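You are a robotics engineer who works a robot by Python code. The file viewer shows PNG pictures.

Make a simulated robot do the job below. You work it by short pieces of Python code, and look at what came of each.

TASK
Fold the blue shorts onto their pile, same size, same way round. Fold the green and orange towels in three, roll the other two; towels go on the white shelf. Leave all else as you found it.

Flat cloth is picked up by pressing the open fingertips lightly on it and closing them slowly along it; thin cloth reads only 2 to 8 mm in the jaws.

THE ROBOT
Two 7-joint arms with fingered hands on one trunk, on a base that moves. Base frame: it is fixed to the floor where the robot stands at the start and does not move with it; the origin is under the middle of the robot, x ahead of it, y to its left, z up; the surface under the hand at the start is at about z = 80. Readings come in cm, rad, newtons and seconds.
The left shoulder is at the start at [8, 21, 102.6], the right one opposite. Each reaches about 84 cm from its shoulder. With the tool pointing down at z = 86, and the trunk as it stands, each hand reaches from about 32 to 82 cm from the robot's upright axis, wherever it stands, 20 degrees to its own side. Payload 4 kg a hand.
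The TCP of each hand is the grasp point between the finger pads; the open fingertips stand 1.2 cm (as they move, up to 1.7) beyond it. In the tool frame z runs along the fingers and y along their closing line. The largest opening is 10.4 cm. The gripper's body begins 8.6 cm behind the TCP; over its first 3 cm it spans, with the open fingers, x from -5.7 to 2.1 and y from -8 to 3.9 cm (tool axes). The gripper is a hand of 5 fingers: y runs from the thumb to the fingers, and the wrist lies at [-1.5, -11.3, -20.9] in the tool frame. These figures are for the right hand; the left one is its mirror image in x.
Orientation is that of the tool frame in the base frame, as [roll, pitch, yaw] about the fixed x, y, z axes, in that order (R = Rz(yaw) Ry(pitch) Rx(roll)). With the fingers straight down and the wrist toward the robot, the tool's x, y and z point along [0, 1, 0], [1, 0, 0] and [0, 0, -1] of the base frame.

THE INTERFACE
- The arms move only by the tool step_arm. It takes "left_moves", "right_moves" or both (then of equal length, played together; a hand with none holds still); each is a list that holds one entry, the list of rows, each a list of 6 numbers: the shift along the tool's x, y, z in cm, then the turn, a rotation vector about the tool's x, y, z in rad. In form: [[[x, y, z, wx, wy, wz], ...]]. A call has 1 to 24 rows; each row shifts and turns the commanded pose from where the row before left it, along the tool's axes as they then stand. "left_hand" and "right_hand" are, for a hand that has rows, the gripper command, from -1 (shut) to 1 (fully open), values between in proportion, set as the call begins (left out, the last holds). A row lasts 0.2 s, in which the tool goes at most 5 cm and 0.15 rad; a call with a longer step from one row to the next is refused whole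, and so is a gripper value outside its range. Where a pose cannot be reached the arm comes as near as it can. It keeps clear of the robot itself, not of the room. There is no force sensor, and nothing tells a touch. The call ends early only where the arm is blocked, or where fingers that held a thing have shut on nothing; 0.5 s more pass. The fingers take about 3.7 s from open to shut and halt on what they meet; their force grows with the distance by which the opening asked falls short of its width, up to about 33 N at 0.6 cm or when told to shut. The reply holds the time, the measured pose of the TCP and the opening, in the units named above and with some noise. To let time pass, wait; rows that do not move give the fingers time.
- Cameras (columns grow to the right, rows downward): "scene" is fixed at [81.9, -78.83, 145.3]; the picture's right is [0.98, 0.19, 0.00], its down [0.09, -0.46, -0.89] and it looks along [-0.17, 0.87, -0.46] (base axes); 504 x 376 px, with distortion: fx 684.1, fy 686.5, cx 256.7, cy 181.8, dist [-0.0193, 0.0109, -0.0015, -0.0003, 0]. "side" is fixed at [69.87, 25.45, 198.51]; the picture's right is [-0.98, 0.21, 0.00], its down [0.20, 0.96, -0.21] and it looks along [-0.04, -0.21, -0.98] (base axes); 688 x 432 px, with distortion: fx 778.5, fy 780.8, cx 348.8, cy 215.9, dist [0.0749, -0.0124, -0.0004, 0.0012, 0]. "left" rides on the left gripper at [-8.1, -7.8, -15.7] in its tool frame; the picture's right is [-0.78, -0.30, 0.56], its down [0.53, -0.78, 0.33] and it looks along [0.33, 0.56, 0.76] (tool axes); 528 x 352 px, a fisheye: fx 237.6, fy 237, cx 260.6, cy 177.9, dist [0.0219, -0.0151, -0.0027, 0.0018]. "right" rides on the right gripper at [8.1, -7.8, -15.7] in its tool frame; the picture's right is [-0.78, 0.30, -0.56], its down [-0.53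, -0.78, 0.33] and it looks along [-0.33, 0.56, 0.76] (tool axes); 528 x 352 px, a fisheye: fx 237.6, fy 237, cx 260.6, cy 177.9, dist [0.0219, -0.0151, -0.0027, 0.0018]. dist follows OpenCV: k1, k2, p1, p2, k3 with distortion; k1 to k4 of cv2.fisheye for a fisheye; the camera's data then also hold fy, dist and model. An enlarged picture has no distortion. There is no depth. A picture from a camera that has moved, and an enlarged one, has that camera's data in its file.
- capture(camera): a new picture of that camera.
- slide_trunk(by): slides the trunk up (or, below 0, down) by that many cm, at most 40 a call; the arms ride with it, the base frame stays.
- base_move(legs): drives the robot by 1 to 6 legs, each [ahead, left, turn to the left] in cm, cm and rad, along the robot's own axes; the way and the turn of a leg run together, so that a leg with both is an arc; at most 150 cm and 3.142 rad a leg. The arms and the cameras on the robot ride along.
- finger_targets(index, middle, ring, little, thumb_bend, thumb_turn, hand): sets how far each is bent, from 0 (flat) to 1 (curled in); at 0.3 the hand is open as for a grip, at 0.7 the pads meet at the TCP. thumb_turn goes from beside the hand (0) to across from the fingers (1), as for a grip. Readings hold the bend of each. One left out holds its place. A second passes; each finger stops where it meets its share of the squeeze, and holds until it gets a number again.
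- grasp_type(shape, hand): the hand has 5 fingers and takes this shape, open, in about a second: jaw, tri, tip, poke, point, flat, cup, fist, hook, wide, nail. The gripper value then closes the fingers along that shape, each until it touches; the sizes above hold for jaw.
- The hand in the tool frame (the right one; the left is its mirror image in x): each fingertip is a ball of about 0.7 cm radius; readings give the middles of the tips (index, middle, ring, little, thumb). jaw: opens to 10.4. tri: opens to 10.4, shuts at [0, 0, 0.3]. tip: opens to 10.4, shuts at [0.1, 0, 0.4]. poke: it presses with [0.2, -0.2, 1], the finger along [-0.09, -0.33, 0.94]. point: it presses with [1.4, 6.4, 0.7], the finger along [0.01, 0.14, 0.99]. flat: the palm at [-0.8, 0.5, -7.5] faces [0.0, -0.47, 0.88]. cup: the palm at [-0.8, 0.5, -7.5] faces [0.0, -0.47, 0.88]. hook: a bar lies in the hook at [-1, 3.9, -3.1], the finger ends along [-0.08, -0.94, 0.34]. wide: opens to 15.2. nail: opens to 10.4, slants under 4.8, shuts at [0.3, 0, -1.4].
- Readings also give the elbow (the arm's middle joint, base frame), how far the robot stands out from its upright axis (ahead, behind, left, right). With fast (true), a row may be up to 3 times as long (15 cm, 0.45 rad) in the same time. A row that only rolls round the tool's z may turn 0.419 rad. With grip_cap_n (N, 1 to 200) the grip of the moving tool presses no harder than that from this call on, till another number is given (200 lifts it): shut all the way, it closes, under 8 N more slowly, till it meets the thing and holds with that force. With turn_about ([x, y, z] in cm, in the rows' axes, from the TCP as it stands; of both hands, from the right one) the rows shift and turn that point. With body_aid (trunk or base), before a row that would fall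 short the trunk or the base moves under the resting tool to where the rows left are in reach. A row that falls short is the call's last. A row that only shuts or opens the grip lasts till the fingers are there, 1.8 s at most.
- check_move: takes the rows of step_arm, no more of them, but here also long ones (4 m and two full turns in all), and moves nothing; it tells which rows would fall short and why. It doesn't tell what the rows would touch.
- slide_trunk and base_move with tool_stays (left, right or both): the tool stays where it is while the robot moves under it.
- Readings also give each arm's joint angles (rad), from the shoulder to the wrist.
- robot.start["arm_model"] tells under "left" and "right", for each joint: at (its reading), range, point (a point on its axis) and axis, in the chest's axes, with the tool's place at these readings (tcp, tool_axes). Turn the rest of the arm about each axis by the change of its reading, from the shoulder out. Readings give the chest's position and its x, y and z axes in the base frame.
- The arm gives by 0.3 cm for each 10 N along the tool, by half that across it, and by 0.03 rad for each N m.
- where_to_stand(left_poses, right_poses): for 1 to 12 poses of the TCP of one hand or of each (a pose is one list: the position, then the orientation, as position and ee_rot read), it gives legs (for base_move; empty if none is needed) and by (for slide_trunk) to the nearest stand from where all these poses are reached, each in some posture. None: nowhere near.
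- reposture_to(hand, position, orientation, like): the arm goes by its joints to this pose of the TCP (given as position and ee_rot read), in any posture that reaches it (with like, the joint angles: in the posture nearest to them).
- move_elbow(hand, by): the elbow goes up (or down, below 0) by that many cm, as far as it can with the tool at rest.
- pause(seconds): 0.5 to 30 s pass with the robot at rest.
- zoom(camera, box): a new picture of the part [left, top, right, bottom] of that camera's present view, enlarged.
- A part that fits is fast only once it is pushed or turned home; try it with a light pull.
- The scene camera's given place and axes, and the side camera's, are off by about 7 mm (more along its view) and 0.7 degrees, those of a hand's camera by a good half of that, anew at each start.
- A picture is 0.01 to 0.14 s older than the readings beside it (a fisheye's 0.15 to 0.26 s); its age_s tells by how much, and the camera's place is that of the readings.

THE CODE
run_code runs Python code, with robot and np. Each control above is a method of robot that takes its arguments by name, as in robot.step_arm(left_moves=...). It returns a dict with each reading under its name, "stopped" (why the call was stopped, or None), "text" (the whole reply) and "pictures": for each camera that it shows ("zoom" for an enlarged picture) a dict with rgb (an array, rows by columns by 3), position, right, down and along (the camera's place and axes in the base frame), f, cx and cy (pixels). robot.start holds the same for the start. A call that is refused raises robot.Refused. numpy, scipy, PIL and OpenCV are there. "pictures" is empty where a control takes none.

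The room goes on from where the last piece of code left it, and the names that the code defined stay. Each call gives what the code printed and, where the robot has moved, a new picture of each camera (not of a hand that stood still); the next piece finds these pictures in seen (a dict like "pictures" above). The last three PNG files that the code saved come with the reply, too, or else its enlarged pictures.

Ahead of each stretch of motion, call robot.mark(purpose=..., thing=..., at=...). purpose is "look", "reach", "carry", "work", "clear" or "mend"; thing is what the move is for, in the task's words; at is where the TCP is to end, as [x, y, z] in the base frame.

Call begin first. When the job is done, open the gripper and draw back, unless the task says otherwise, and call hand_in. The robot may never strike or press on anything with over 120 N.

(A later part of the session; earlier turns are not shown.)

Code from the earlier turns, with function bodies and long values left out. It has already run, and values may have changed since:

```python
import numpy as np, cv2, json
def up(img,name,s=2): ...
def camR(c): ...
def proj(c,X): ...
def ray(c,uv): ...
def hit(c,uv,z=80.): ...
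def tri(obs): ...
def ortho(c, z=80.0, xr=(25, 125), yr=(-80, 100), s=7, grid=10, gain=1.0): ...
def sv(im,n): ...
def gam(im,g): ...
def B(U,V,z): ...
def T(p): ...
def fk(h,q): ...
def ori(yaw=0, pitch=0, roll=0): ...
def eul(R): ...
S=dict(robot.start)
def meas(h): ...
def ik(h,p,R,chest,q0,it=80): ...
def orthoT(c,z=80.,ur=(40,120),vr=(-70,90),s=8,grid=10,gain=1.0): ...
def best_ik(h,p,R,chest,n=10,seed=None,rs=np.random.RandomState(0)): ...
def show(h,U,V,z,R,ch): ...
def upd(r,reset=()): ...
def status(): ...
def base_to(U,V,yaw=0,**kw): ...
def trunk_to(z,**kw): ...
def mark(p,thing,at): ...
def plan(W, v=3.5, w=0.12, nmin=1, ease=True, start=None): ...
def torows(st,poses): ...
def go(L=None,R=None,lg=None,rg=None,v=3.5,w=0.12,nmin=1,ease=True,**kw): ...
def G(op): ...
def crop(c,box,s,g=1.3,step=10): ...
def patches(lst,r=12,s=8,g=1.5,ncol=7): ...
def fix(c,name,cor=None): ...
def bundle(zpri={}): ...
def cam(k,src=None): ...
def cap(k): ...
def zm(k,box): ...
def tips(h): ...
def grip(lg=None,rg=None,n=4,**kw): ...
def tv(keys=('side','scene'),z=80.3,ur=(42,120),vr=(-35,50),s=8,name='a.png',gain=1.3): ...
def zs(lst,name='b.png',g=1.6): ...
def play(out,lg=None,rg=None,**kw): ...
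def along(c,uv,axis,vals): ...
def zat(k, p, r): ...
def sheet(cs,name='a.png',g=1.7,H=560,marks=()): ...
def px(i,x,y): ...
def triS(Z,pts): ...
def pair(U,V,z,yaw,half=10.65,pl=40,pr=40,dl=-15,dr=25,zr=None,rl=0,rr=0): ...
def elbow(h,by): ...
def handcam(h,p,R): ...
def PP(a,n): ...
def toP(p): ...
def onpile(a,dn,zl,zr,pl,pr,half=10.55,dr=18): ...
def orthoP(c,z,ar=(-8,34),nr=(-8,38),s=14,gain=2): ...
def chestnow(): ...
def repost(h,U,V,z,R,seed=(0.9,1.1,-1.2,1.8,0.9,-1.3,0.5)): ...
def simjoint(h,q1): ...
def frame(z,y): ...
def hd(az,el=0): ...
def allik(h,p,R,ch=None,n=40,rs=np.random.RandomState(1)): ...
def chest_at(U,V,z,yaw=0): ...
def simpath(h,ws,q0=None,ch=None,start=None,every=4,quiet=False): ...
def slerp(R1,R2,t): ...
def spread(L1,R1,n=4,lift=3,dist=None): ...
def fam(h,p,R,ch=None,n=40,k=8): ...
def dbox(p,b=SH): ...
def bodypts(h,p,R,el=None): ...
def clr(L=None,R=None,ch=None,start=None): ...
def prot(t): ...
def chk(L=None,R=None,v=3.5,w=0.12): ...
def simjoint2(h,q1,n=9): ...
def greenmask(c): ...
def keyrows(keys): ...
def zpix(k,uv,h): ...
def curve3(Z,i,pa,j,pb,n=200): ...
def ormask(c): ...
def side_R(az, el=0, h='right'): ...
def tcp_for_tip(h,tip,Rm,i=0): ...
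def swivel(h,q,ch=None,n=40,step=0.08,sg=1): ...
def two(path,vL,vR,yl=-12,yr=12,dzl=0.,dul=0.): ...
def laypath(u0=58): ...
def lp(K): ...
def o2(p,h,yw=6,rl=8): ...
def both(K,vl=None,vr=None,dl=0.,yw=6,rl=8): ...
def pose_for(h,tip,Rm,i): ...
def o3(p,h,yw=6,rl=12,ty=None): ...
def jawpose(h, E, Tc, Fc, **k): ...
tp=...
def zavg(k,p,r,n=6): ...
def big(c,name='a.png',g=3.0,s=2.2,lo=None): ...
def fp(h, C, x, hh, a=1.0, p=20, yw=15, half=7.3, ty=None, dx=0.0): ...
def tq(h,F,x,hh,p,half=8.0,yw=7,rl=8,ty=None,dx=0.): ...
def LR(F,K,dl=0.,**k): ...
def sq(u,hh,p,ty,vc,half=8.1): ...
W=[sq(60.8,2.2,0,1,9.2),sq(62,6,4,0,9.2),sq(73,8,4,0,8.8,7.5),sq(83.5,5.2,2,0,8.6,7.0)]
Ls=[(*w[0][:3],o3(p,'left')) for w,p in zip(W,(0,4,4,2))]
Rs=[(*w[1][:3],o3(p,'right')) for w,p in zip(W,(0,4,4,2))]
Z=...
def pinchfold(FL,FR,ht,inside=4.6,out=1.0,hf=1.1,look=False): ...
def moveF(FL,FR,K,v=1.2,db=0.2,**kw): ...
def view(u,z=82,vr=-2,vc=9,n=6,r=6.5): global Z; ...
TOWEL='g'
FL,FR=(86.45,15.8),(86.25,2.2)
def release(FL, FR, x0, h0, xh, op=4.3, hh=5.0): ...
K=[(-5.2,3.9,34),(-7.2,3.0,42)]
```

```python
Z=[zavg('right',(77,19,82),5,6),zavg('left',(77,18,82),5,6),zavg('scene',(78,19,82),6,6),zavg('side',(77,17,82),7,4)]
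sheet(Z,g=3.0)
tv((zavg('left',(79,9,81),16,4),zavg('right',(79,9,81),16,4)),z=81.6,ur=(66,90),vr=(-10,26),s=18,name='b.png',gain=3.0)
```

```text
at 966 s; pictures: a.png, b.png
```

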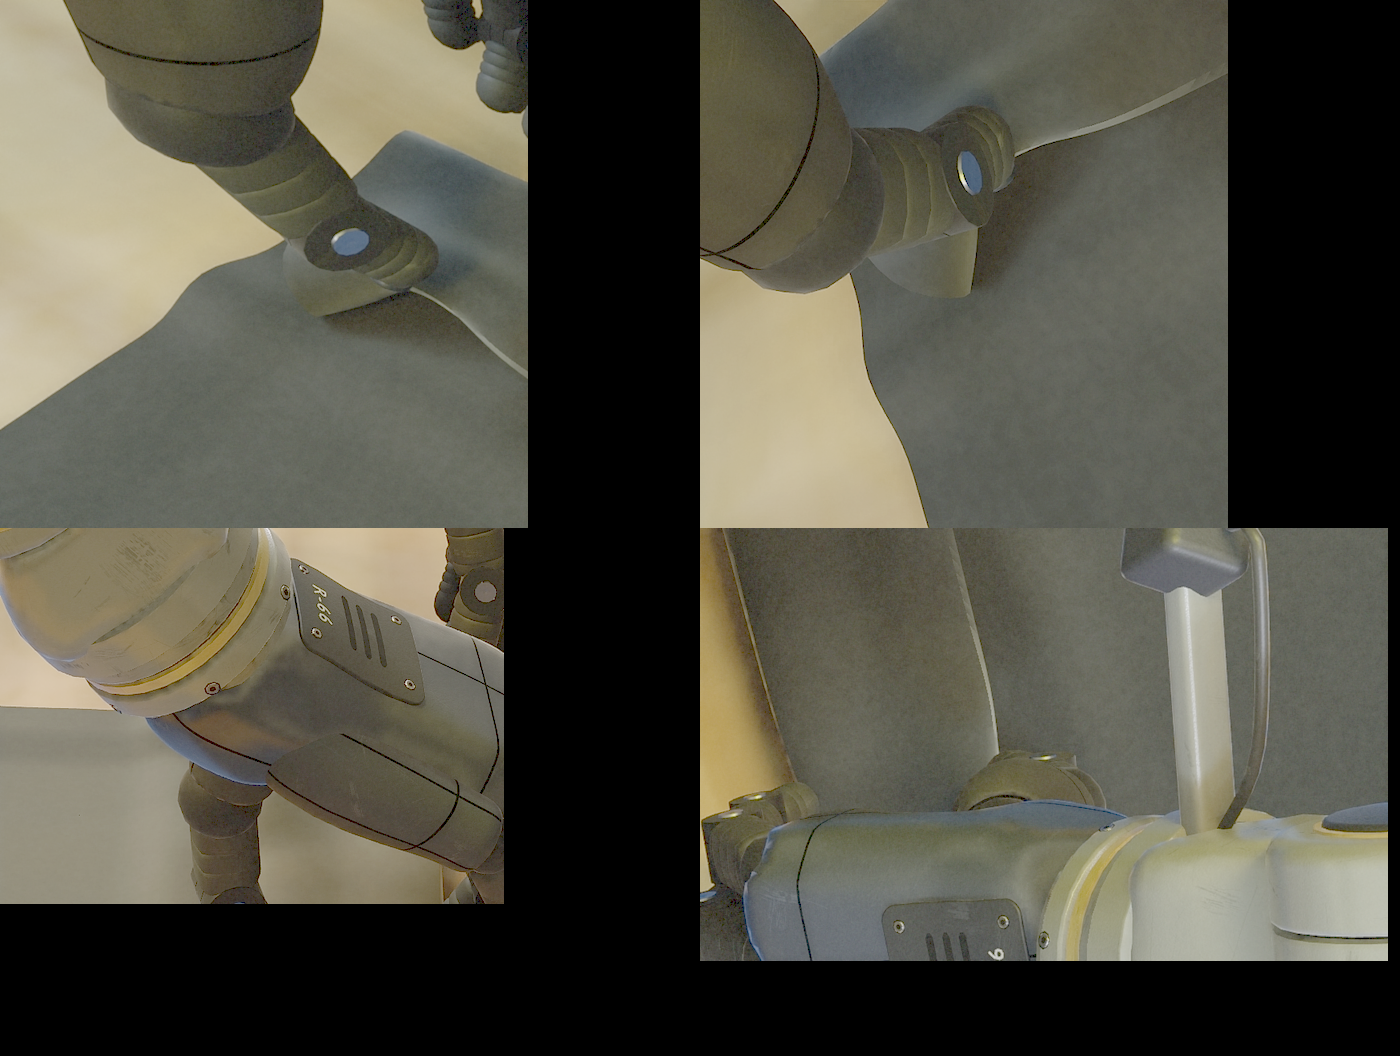

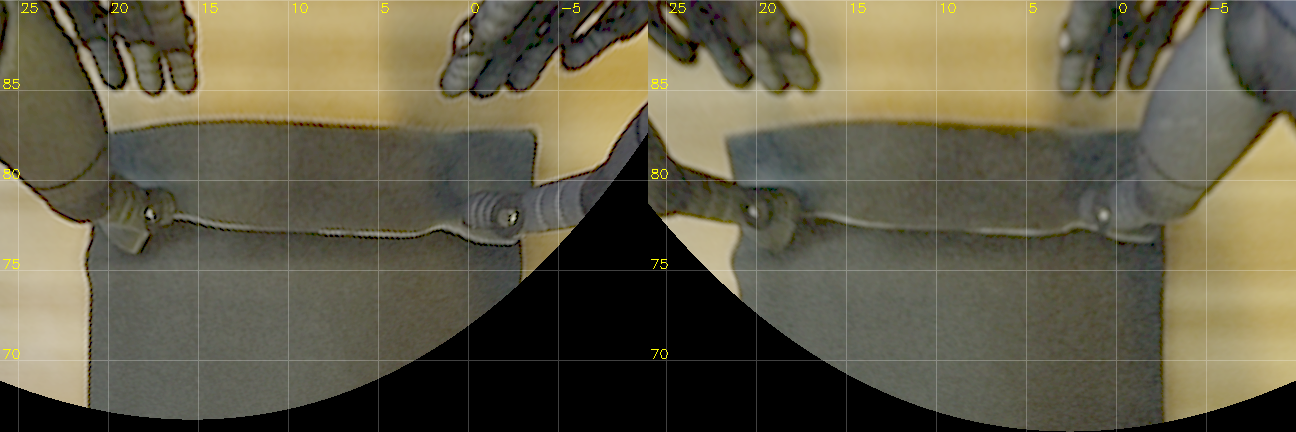

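```python
FL,FR=(83.2,15.9),(82.85,2.1)
if pinchfold(FL,FR,1.75,inside=4.5):
    moveF(FL,FR,[(-2.1,3.0,8),(-3.6,4.3,25)])
    status(); view(79.5,83)
```

```text
3 rows; every row is in reach
left shelf clr [12.  11.2 11.6] min 11.2 | table clr min 2.9
right shelf clr [12.3 11.6 12.1] min 11.6 | table clr min 2.9
[[84.39 16.68 80.96]
 [78.62 16.29 81.95]] [[83.98  1.26 80.85]
 [78.24  1.62 81.75]] 4.31 4.42
open 0.0 0.0
7 rows; every row is in reach
left shelf clr [12.5 14.4 16.6 19.  20.  20.8 21.1] min 12.5 | table clr min 3.3
right shelf clr [13.  14.8 17.  19.3 20.2 21.  21.2] min 13.0 | table clr min 3.3
t=973.0 base U,V=30.2,12.6 yaw 0.6 chest z 120.0
left T [79.64 16.14 84.29] cmd-err [ 0.04  0.04 -0.01] rot err 0.003 open 0.0 q [-0.85 -0.05  0.36  1.81 -0.35 -0.72  0.65] elbow [35. 36. 90.]
right T [79.34  1.81 84.28] cmd-err [ 0.09 -0.09 -0.02] rot err 0.007 open 0.0 q [ 0.39 -0.17 -0.47  1.9   0.14 -0.66 -0.01] elbow [31. -6. 91.]
at 973 s; pictures: scene, right, left, side, a.png
```

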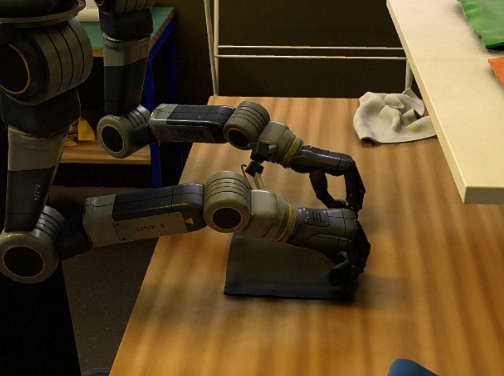

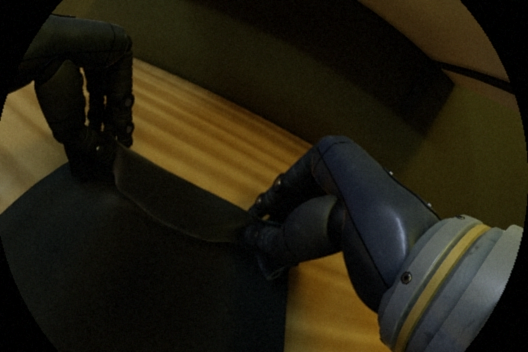

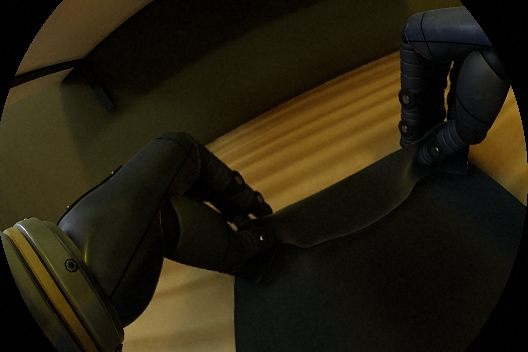

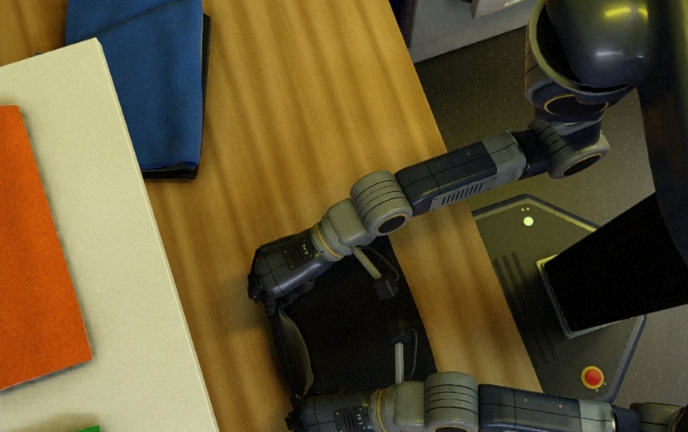

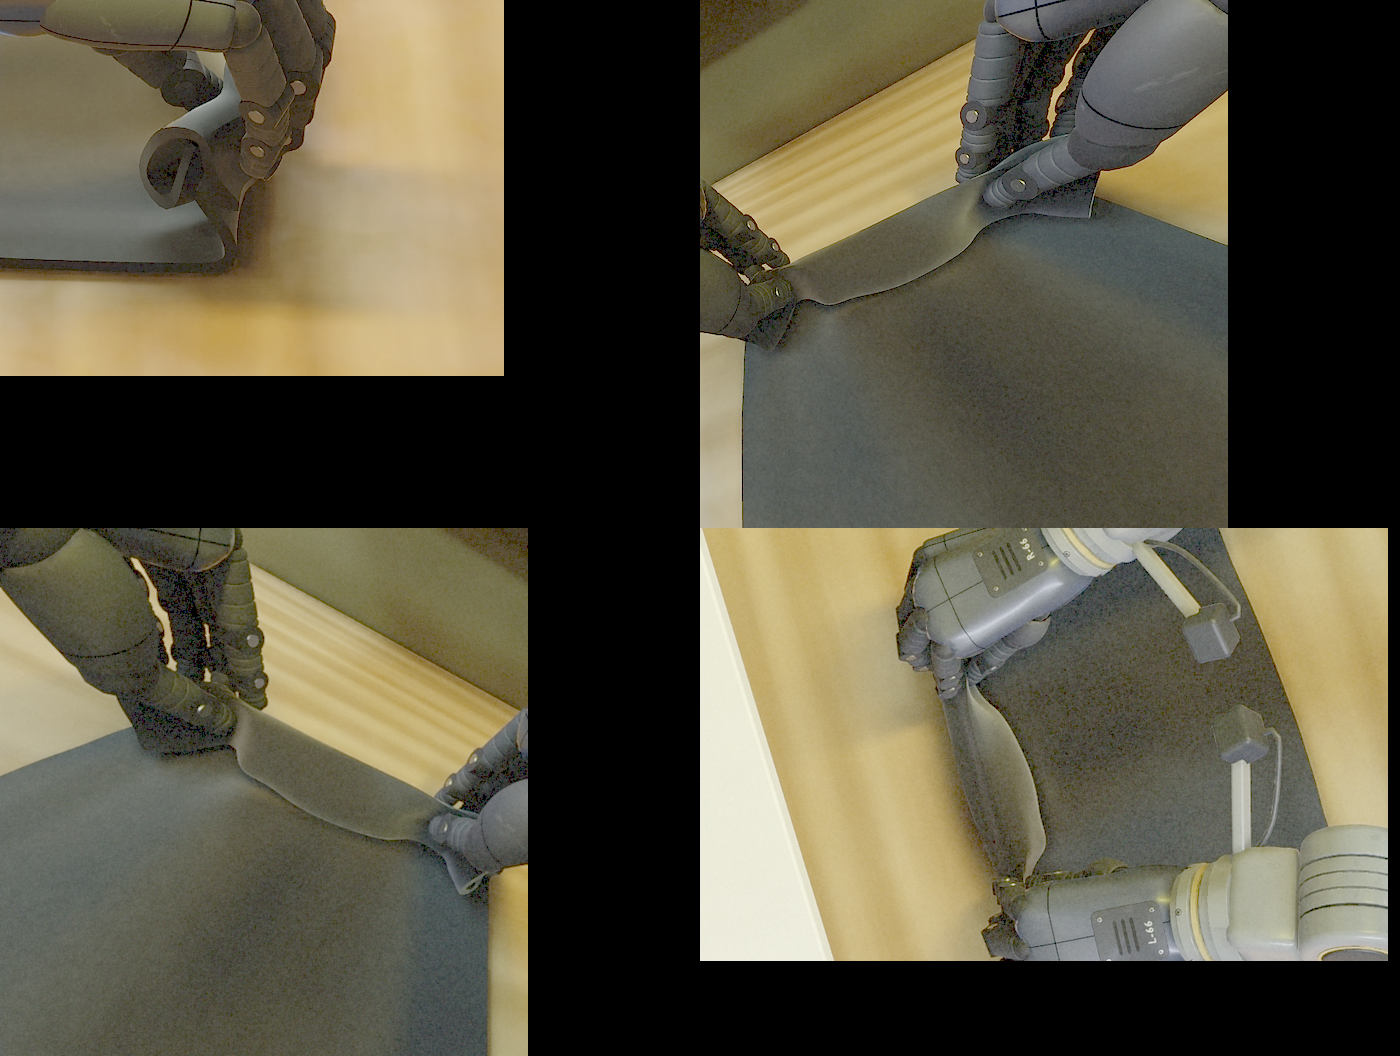

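```python
K=[(-5.0,3.6,34),(-6.7,3.0,42)]
simpath('left',[tp('left',FL,*k) for k in K],every=9); simpath('right',[tp('right',FR,*k) for k in K],every=9)
if moveF(FL,FR,K,v=1.1,db=0.3):
    status(); Za=zavg('scene',(77,-2,82),6.5,6)
    release(FL,FR,-6.7,3.0,-5.3,hh=5.3)
    status(); view(77)
    tv((zavg('left',(77,9,81),16,3),zavg('right',(77,9,81),16,3)),z=81.6,ur=(64,88),vr=(-10,26),s=18,name='b.png',gain=3.0)
```

```text
[79. 16. 84.] [-0.86 -0.09  0.34  1.8  -0.45 -0.65  0.76] e0.0 elbow [34. 37. 90.]
  [76. 16. 83.] [-0.82 -0.25  0.13  1.72 -1.34 -0.54  1.66] e0.0 elbow [31. 40. 91.]
  [79.  2. 84.] [ 0.39 -0.22 -0.47  1.89  0.14 -0.56 -0.03] e0.0 elbow [30. -6. 91.]
  [76.  2. 83.] [ 0.13 -0.41 -0.26  1.81  0.33 -0.03 -0.22] e0.0 elbow [24. -7. 93.]
4 rows; every row is in reach
left shelf clr [21.6 22.9 24.3 25.1] min 21.6 | table clr min 2.5
right shelf clr [21.8 23.  24.4 25.3] min 21.8 | table clr min 2.5
t=974.6 base U,V=30.2,12.6 yaw 0.6 chest z 120.0
left T [76.54 16.19 83.02] cmd-err [ 0.04 -0.01  0.02] rot err 0.002 open 0.0 q [-0.8  -0.26  0.12  1.73 -1.34 -0.54  1.66] elbow [31. 41. 92.]
right T [76.18  1.73 83.09] cmd-err [ 0.03 -0.07  0.09] rot err 0.004 open 0.0 q [ 0.08 -0.41 -0.21  1.81  0.42 -0.03 -0.29] elbow [24. -8. 93.]
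8 rows; every row is in reach
left shelf clr [24.9 24.4 23.9 23.  21.6 19.8 18.2 16.2] min 16.2 | table clr min 2.9
right shelf clr [25.1 24.6 24.1 23.2 21.8 20.  18.4 16.5] min 16.5 | table clr min 2.9
t=977.9 base U,V=30.2,12.6 yaw 0.6 chest z 120.0
left T [77.93 15.92 85.56] cmd-err [ 0.03 -0.04 -0.08] rot err 0.004 open 4.31 q [-0.72  0.25  0.41  1.81 -0.04 -1.34  0.25] elbow [42. 30. 90.]
right T [77.63  1.9  85.68] cmd-err [ 0.07 -0.14  0.04] rot err 0.004 open 4.37 q [ 0.44  0.18 -0.61  1.89  0.22 -1.36  0.2 ] elbow [ 41. -11.  90.]
at 978 s; pictures: scene, right, left, side, a.png, b.png
```

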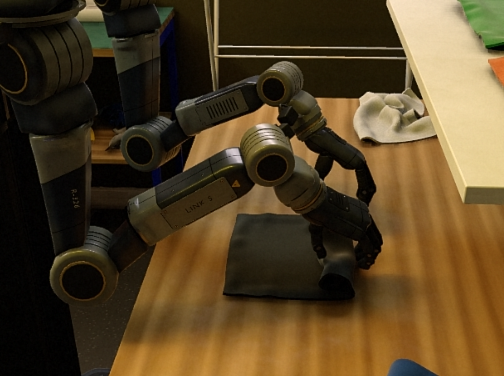

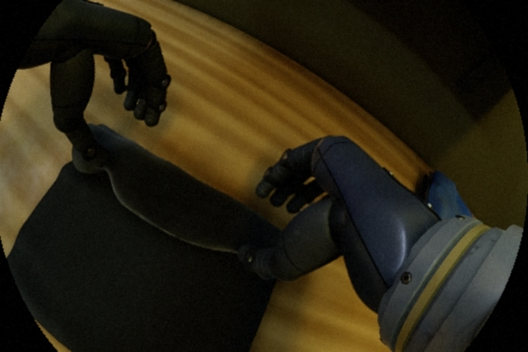

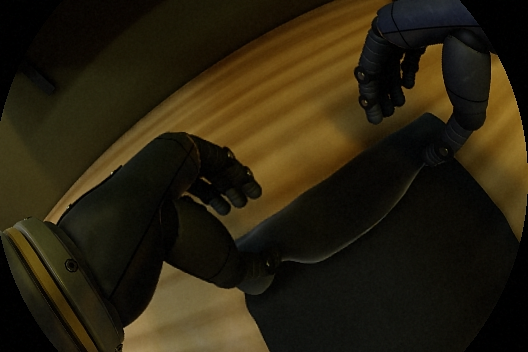

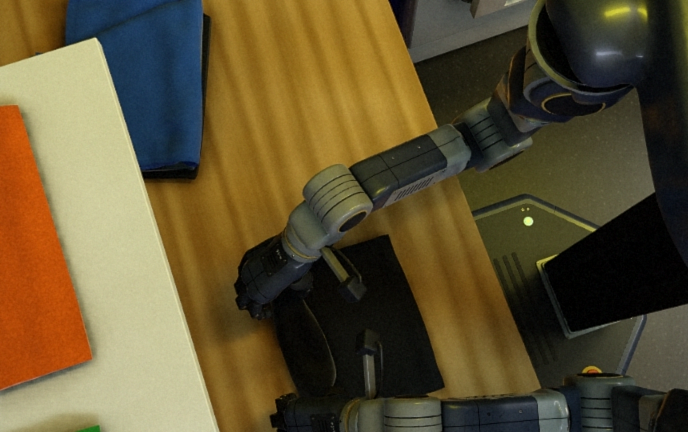

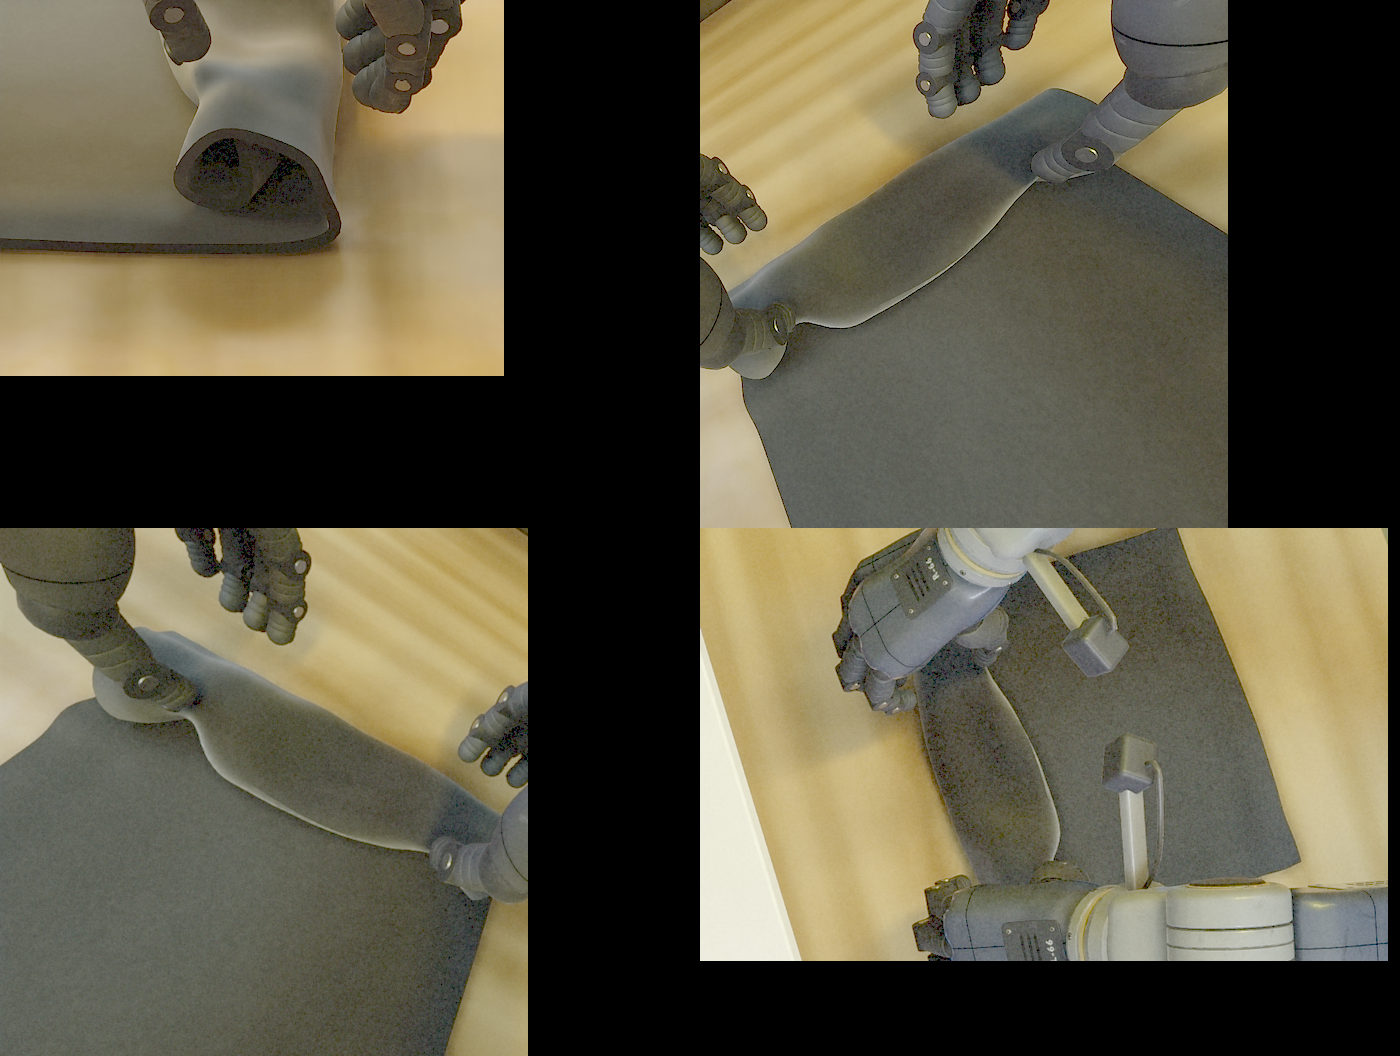

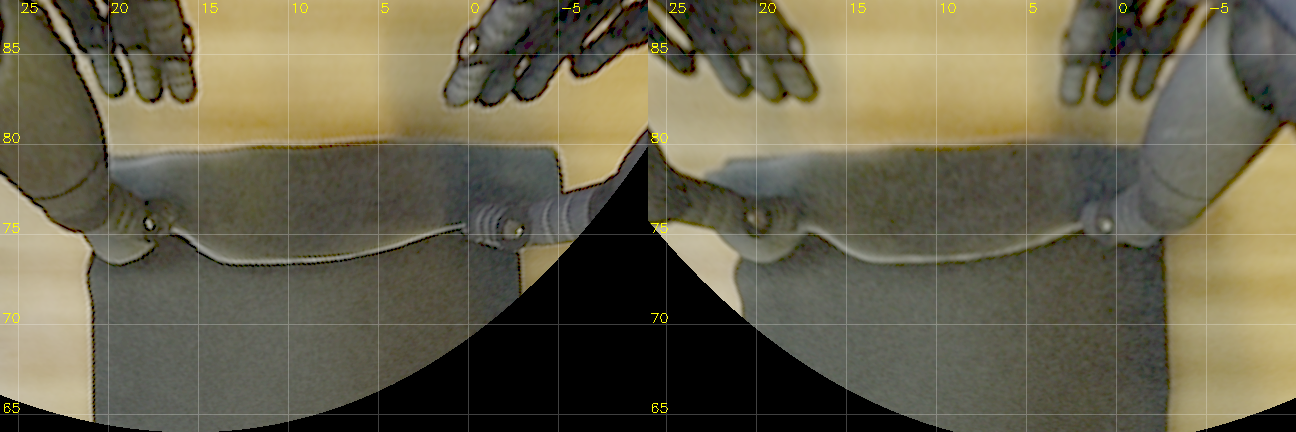

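```python
KW=dict(yw=14,rl=14)
def gather(FL,FR,xt,ht,xf,hf,xm,hm=None,hov=3.6,dxl=0.,n=10,**k):
    # thumbs down at xt, fingers at xf (from the far fold), close so that they meet at xm
    op=np.hypot(xf-xt,ht-hf)-1.4
    Ls=[jawpose('left',FL,(xt+dxl-0.2,ht+hov),(xf+0.2,hf+hov+0.3),**k)[0],jawpose('left',FL,(xt+dxl,ht),(xf,hf),**k)[0]]
    Rs=[jawpose('right',FR,(xt-0.2,ht+hov),(xf+0.2,hf+hov+0.3),**k)[0],jawpose('right',FR,(xt,ht),(xf,hf+0.05),**k)[0]]
    hm=hm or (ht+hf)/2+0.3+0.25
    L2=[tp('left',FL,xm,hm,0,**k)]; R2=[tp('right',FR,xm,hm,0,**k)]
    if not(chk(L=Ls+L2,R=Rs+R2) and clr(L=Ls+L2,R=Rs+R2)>2): return False
    mark('work','dark grey towel' if TOWEL=='g' else 'white towel',R2[-1][:3])
    go(L=Ls,R=Rs,v=1.0,lg=G(op-dxl+0.15),rg=G(op+0.15))
    print(tips('left')[[1,4]],tips('right')[[1,4]],S['left_opening'],S['right_opening'])
    go(L=L2,R=R2,nmin=n,ease=False,lg=-1,rg=-1,grip_cap_n=20); print('open',S['left_opening'],S['right_opening'])
    if max(S['left_opening'],S['right_opening'])>1.5: grip(lg=-1,rg=-1,n=2); print('open',S['left_opening'],S['right_opening'])
    return True
def moveF(FL,FR,K,v=1.2,db=0.2,k={},**kw):
    Ls=[tp('left',FL,*a,db=db,**k) for a in K]; Rs=[tp('right',FR,*a,db=-db,**k) for a in K]
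    if chk(L=Ls,R=Rs) and clr(L=Ls,R=Rs)>2: return go(L=Ls,R=Rs,v=v,**kw)
    return False
FL,FR=(79.6,13.4),(80.0,4.8)
if gather(FL,FR,-7.0,1.68,1.0,1.2,-1.8,hm=1.95,**KW):
    status(); view(78,82.5)
```

```text
5 rows; every row is in reach
left shelf clr [16.2 15.8 15.7 16.4 16.4] min 15.7 | table clr min 3.0
right shelf clr [16.2 15.5 15.4 16.2 16.1] min 15.4 | table clr min 3.0
[[80.84 13.3  80.96]
 [72.7  14.43 81.65]] [[81.22  4.73 81.07]
 [73.01  3.76 81.7 ]] 6.8 6.66
open 0.17 0.11
t=982.6 base U,V=30.2,12.6 yaw 0.6 chest z 120.0
left T [77.81 13.37 81.89] cmd-err [ 0.01 -0.03 -0.06] rot err 0.005 open 0.17 q [-0.7   0.23  0.4   1.68  0.09 -1.23  0.12] elbow [41. 30. 90.]
right T [78.22  4.68 82.07] cmd-err [ 0.02 -0.12  0.12] rot err 0.004 open 0.11 q [ 0.42  0.2  -0.61  1.74  0.34 -1.25  0.06] elbow [ 42. -11.  90.]
at 984 s; pictures: scene, right, left, side, a.png
```

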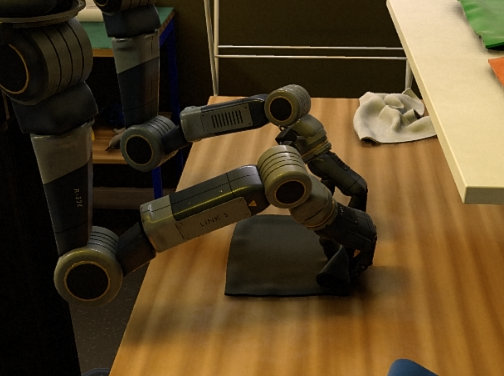

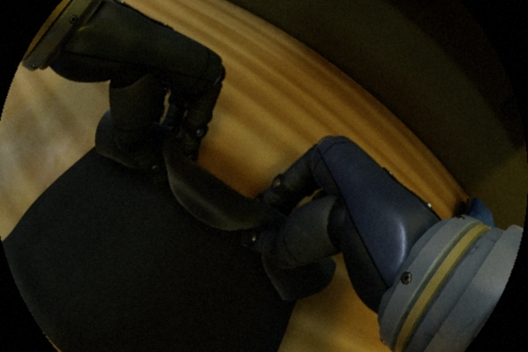

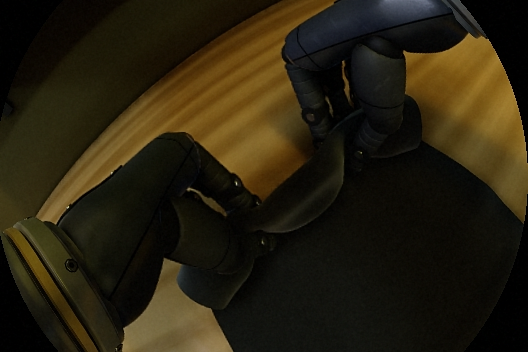

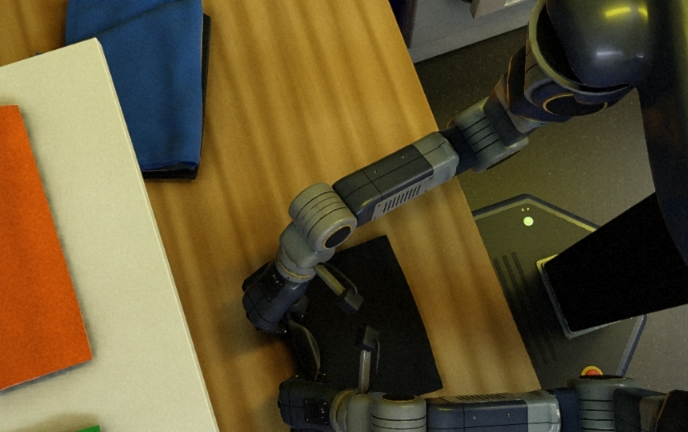

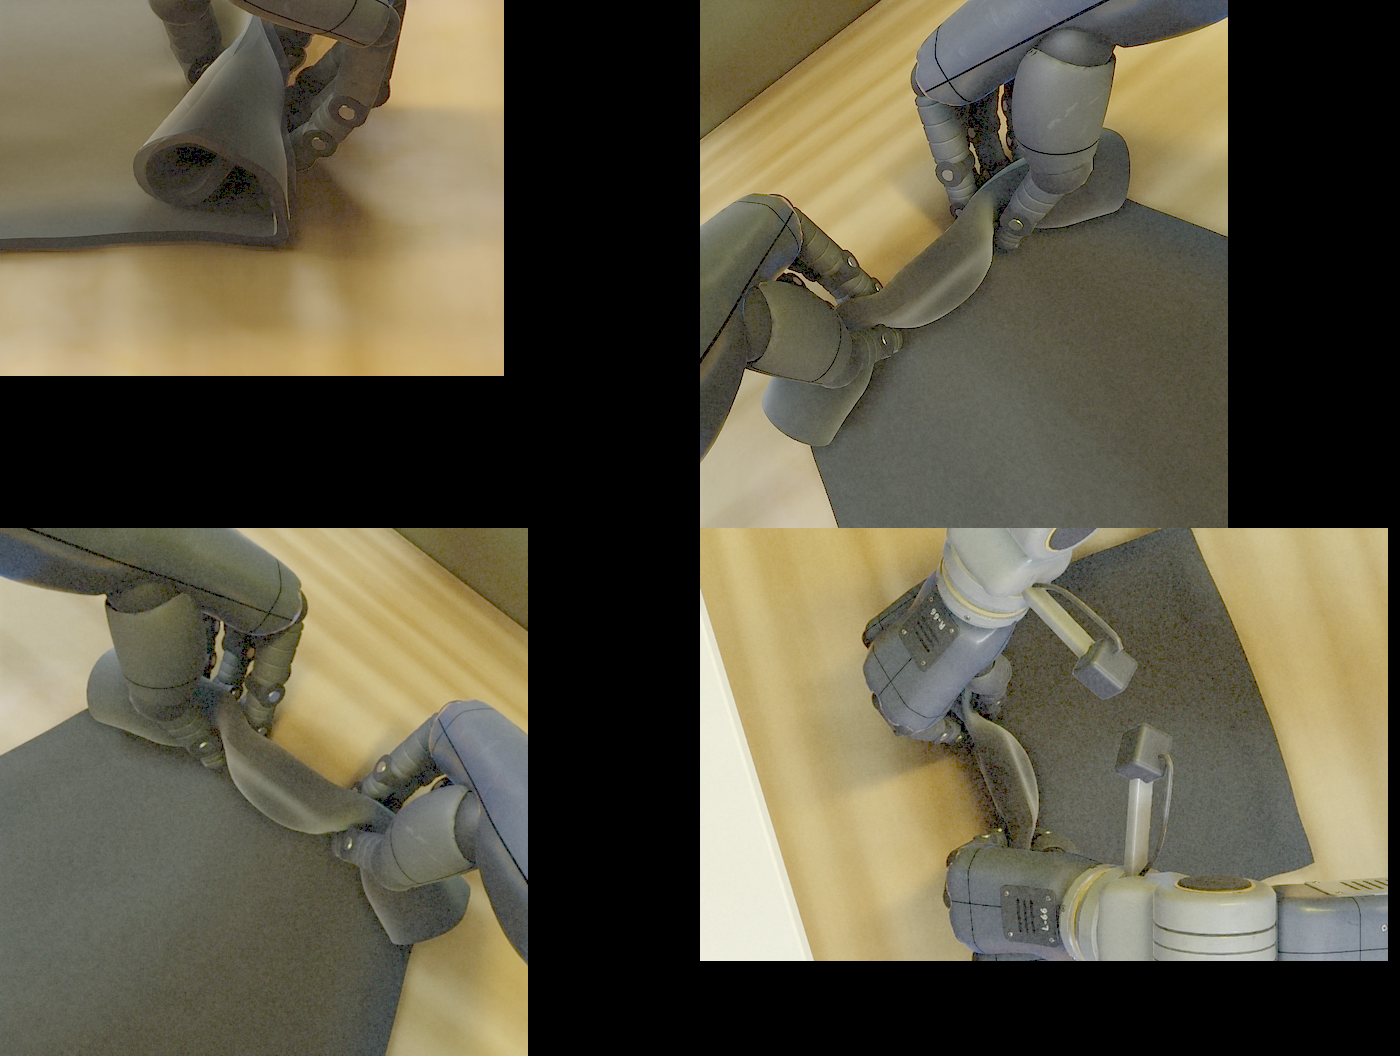

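```python
def release(FL,FR,x0,h0,xh,op=4.3,hh=5.0,k={},k2=None,F2=None,sim=False):
    st=[((x0-1.8,h0-0.8),(x0+0.4,h0+1.0)),((x0-4.6,h0-0.3),(x0-0.4,h0+2.2)),((x0-5.0,hh),(x0+1.0,hh+0.9))]; d=(op+1.4)/2
    F2=F2 or (FL,FR); k2=k if k2 is None else k2
    Ls=[jawpose('left',FL,*s,**k)[0] for s in st]+[jawpose('left',F2[0],(xh-d,hh),(xh+d,hh+0.1),**k2)[0]]
    Rs=[jawpose('right',FR,*s,**k)[0] for s in st]+[jawpose('right',F2[1],(xh-d,hh),(xh+d,hh+0.1),**k2)[0]]
    if sim: return Ls,Rs
    if chk(L=Ls,R=Rs) and clr(L=Ls,R=Rs)>2: return go(L=Ls,R=Rs,v=1.0,w=0.10,lg=G(op),rg=G(op))
    return False
K=[(-2.9,2.6,20),(-4.6,3.1,46)]
a,b=release(FL,FR,-4.6,3.1,-5.5,op=6,hh=6.2,k=KW,sim=True)
Ls=[tp('left',FL,*k,**KW) for k in K]+a; Rs=[tp('right',FR,*k,**KW) for k in K]+b
simpath('left',Ls,every=3); simpath('right',Rs,every=3); chk(L=Ls,R=Rs)
```

```text
[78. 13. 82.] [-0.72  0.19  0.4   1.71  0.09 -1.17  0.14] e0.0 elbow [40. 31. 90.]
  [77. 13. 83.] [-0.82 -0.1   0.32  1.81 -0.12 -0.68  0.45] e0.0 elbow [34. 37. 90.]
  [75. 13. 83.] [-0.51 -0.27 -0.09  1.73 -1.34 -0.3   1.61] e0.0 elbow [29. 39. 92.]
  [72. 13. 84.] [-0.73 -0.29  0.09  1.94 -0.5  -0.55  0.84] e0.0 elbow [30. 41. 92.]
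  [73. 13. 87.] [-0.77  0.02  0.31  2.    0.01 -1.18  0.31] e0.0 elbow [37. 34. 90.]
  [74. 13. 87.] [-0.72  0.19  0.35  1.89  0.07 -1.38  0.2 ] e0.0 elbow [40. 31. 90.]
  [78.  5. 82.] [ 0.42  0.15 -0.61  1.76  0.31 -1.19  0.05] e0.0 elbow [ 40. -10.  90.]
  [77.  5. 83.] [ 0.48 -0.2  -0.54  1.88  0.35 -0.74 -0.24] e0.0 elbow [31. -6. 91.]
  [76.  5. 83.] [-0.11 -0.37 -0.09  1.79  1.17 -0.09 -0.97] e0.0 elbow [ 25. -10.  93.]
  [73.  5. 84.] [ 0.43 -0.45 -0.42  2.    0.55 -0.56 -0.54] e0.0 elbow [24. -3. 94.]
  [73.  5. 87.] [ 0.58 -0.07 -0.71  2.06  0.24 -1.22 -0.02] e0.0 elbow [34. -7. 90.]
  [75.  5. 87.] [ 0.54  0.16 -0.75  1.95  0.31 -1.4   0.13] e0.0 elbow [ 40. -11.  90.]
15 rows; every row is in reach
at 984 s; pictures: scene, side
```

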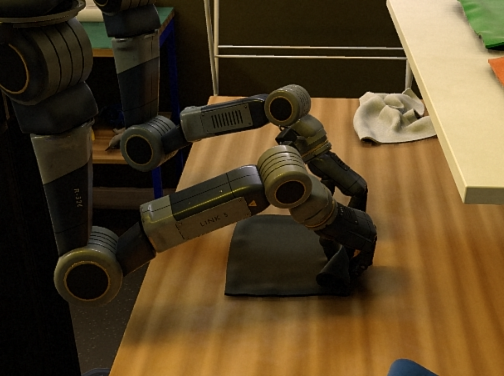

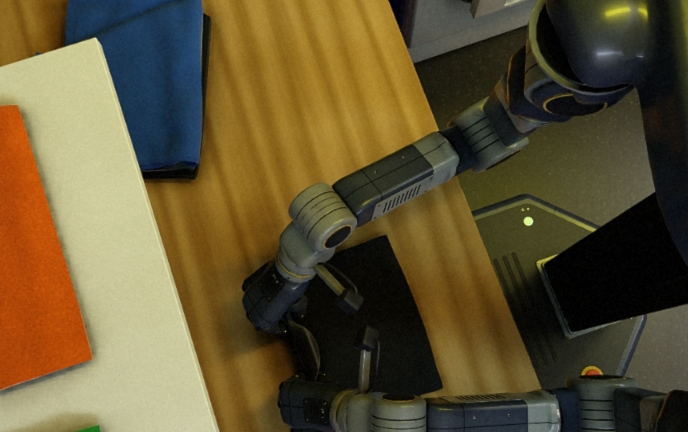

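```python
K=[(-2.9,2.6,20),(-4.7,3.1,45)]
moveF(FL,FR,K,v=1.0,db=0.0,k=KW)
status(); view(75,82.5)
```

```text
9 rows; every row is in reach
left shelf clr [17.6 19.8 22.  23.  23.8 24.4 25.  25.7 26.1] min 17.6 | table clr min 2.3
right shelf clr [17.2 19.5 21.8 22.8 23.6 24.2 24.8 25.5 25.9] min 17.2 | table clr min 2.3
t=986.8 base U,V=30.2,12.6 yaw 0.6 chest z 120.0
left T [74.93 13.46 83.04] cmd-err [ 0.03  0.06 -0.06] rot err 0.006 open 0.0 q [-0.6  -0.29 -0.04  1.71 -1.6  -0.35  1.89] elbow [29. 40. 92.]
right T [75.31  4.7  83.09] cmd-err [ 0.01 -0.1  -0.01] rot err 0.006 open 0.0 q [ 0.27 -0.43 -0.3   1.78  1.72 -0.25 -1.64] elbow [24. -5. 94.]
at 987 s; pictures: scene, right, left, side, a.png
```

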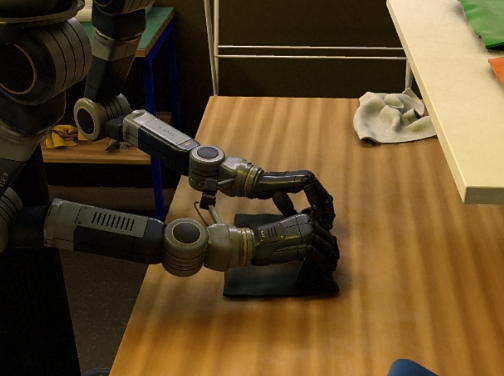

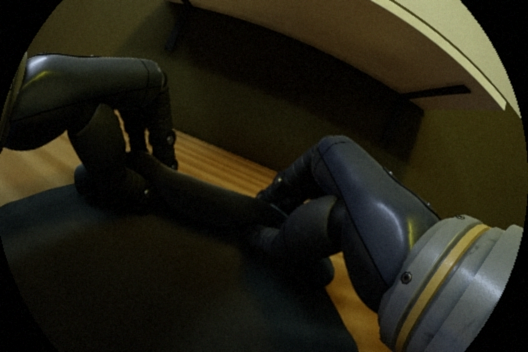

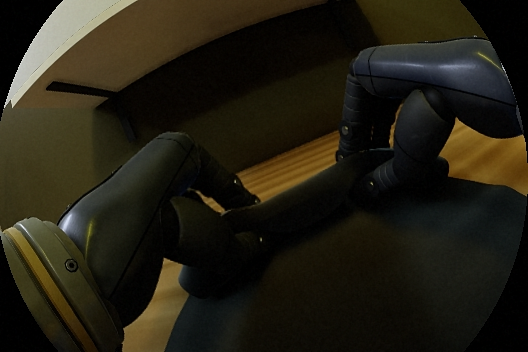

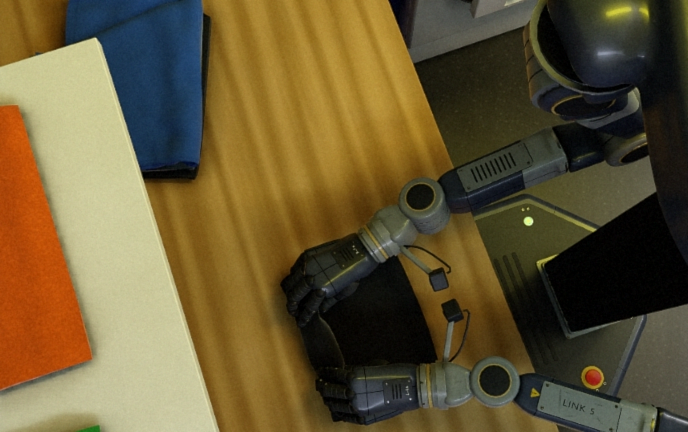

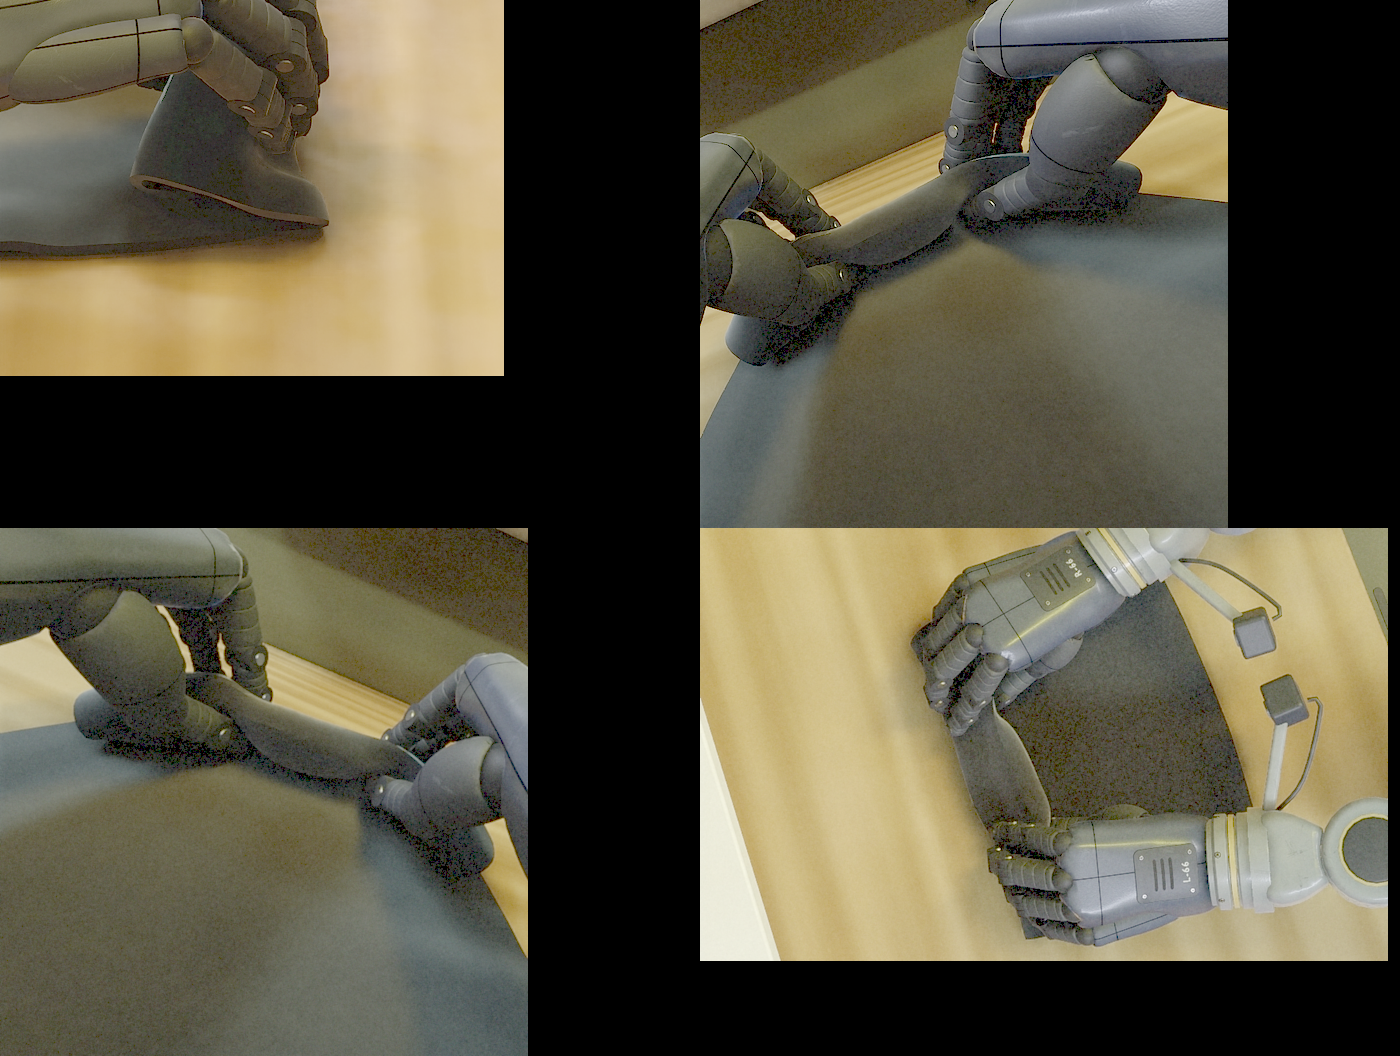

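```python
KM=dict(yw=9,rl=10)
F2=((79.6,15.2),(80.0,3.0))
a,b=release(FL,FR,-4.7,3.1,-6.3,op=6.4,hh=6.4,k=KW,k2=KM,F2=F2,sim=True)
simpath('left',a,every=3); simpath('right',b,every=3)
release(FL,FR,-4.7,3.1,-6.3,op=6.4,hh=6.4,k=KW,k2=KM,F2=F2)
status(); view(74)
tv((zavg('left',(74,9,81),16,3),zavg('right',(74,9,81),16,3)),z=81.8,ur=(60,84),vr=(-10,26),s=18,name='b.png',gain=3.0)
```

```text
[75. 13. 83.] [-0.57 -0.29 -0.06  1.75 -1.36 -0.33  1.65] e0.0 elbow [29. 40. 92.]
  [72. 13. 85.] [-0.82 -0.24  0.2   1.98 -0.32 -0.69  0.69] e0.0 elbow [31. 40. 91.]
  [73. 14. 87.] [-0.81  0.06  0.36  1.99 -0.   -1.25  0.3 ] e0.0 elbow [37. 33. 90.]
  [73. 15. 87.] [-0.79  0.16  0.37  1.95 -0.07 -1.42  0.28] e0.0 elbow [39. 31. 90.]
  [75.  5. 83.] [ 0.18 -0.42 -0.27  1.81  1.37 -0.21 -1.27] e0.0 elbow [24. -6. 93.]
  [73.  5. 85.] [ 0.63 -0.44 -0.58  2.04  0.43 -0.74 -0.49] e0.0 elbow [26. -1. 94.]
  [73.  5. 87.] [ 0.73 -0.02 -0.88  2.06  0.22 -1.28  0.04] e0.0 elbow [36. -8. 90.]
  [74.  3. 87.] [ 0.69  0.13 -0.91  2.02  0.18 -1.42  0.2 ] e0.0 elbow [ 39. -11.  90.]
9 rows; every row is in reach
left shelf clr [25.9 25.6 25.2 23.9 22.5 21.2 20.  19.3 19. ] min 19.0 | table clr min 2.7
right shelf clr [25.7 25.4 25.  23.7 22.3 21.  19.7 19.  18.8] min 18.8 | table clr min 2.7
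t=989.5 base U,V=30.2,12.6 yaw 0.6 chest z 120.0
left T [73.27 15.31 86.8 ] cmd-err [-0.04  0.06  0.05] rot err 0.004 open 6.5 q [-0.77  0.15  0.35  1.96 -0.07 -1.42  0.3 ] elbow [39. 32. 90.]
right T [73.74  2.81 86.74] cmd-err [ 0.03 -0.14 -0.01] rot err 0.002 open 6.5 q [ 0.58  0.1  -0.78  2.03  0.17 -1.43  0.17] elbow [ 39. -10.  90.]
at 990 s; pictures: scene, right, left, side, a.png, b.png
```

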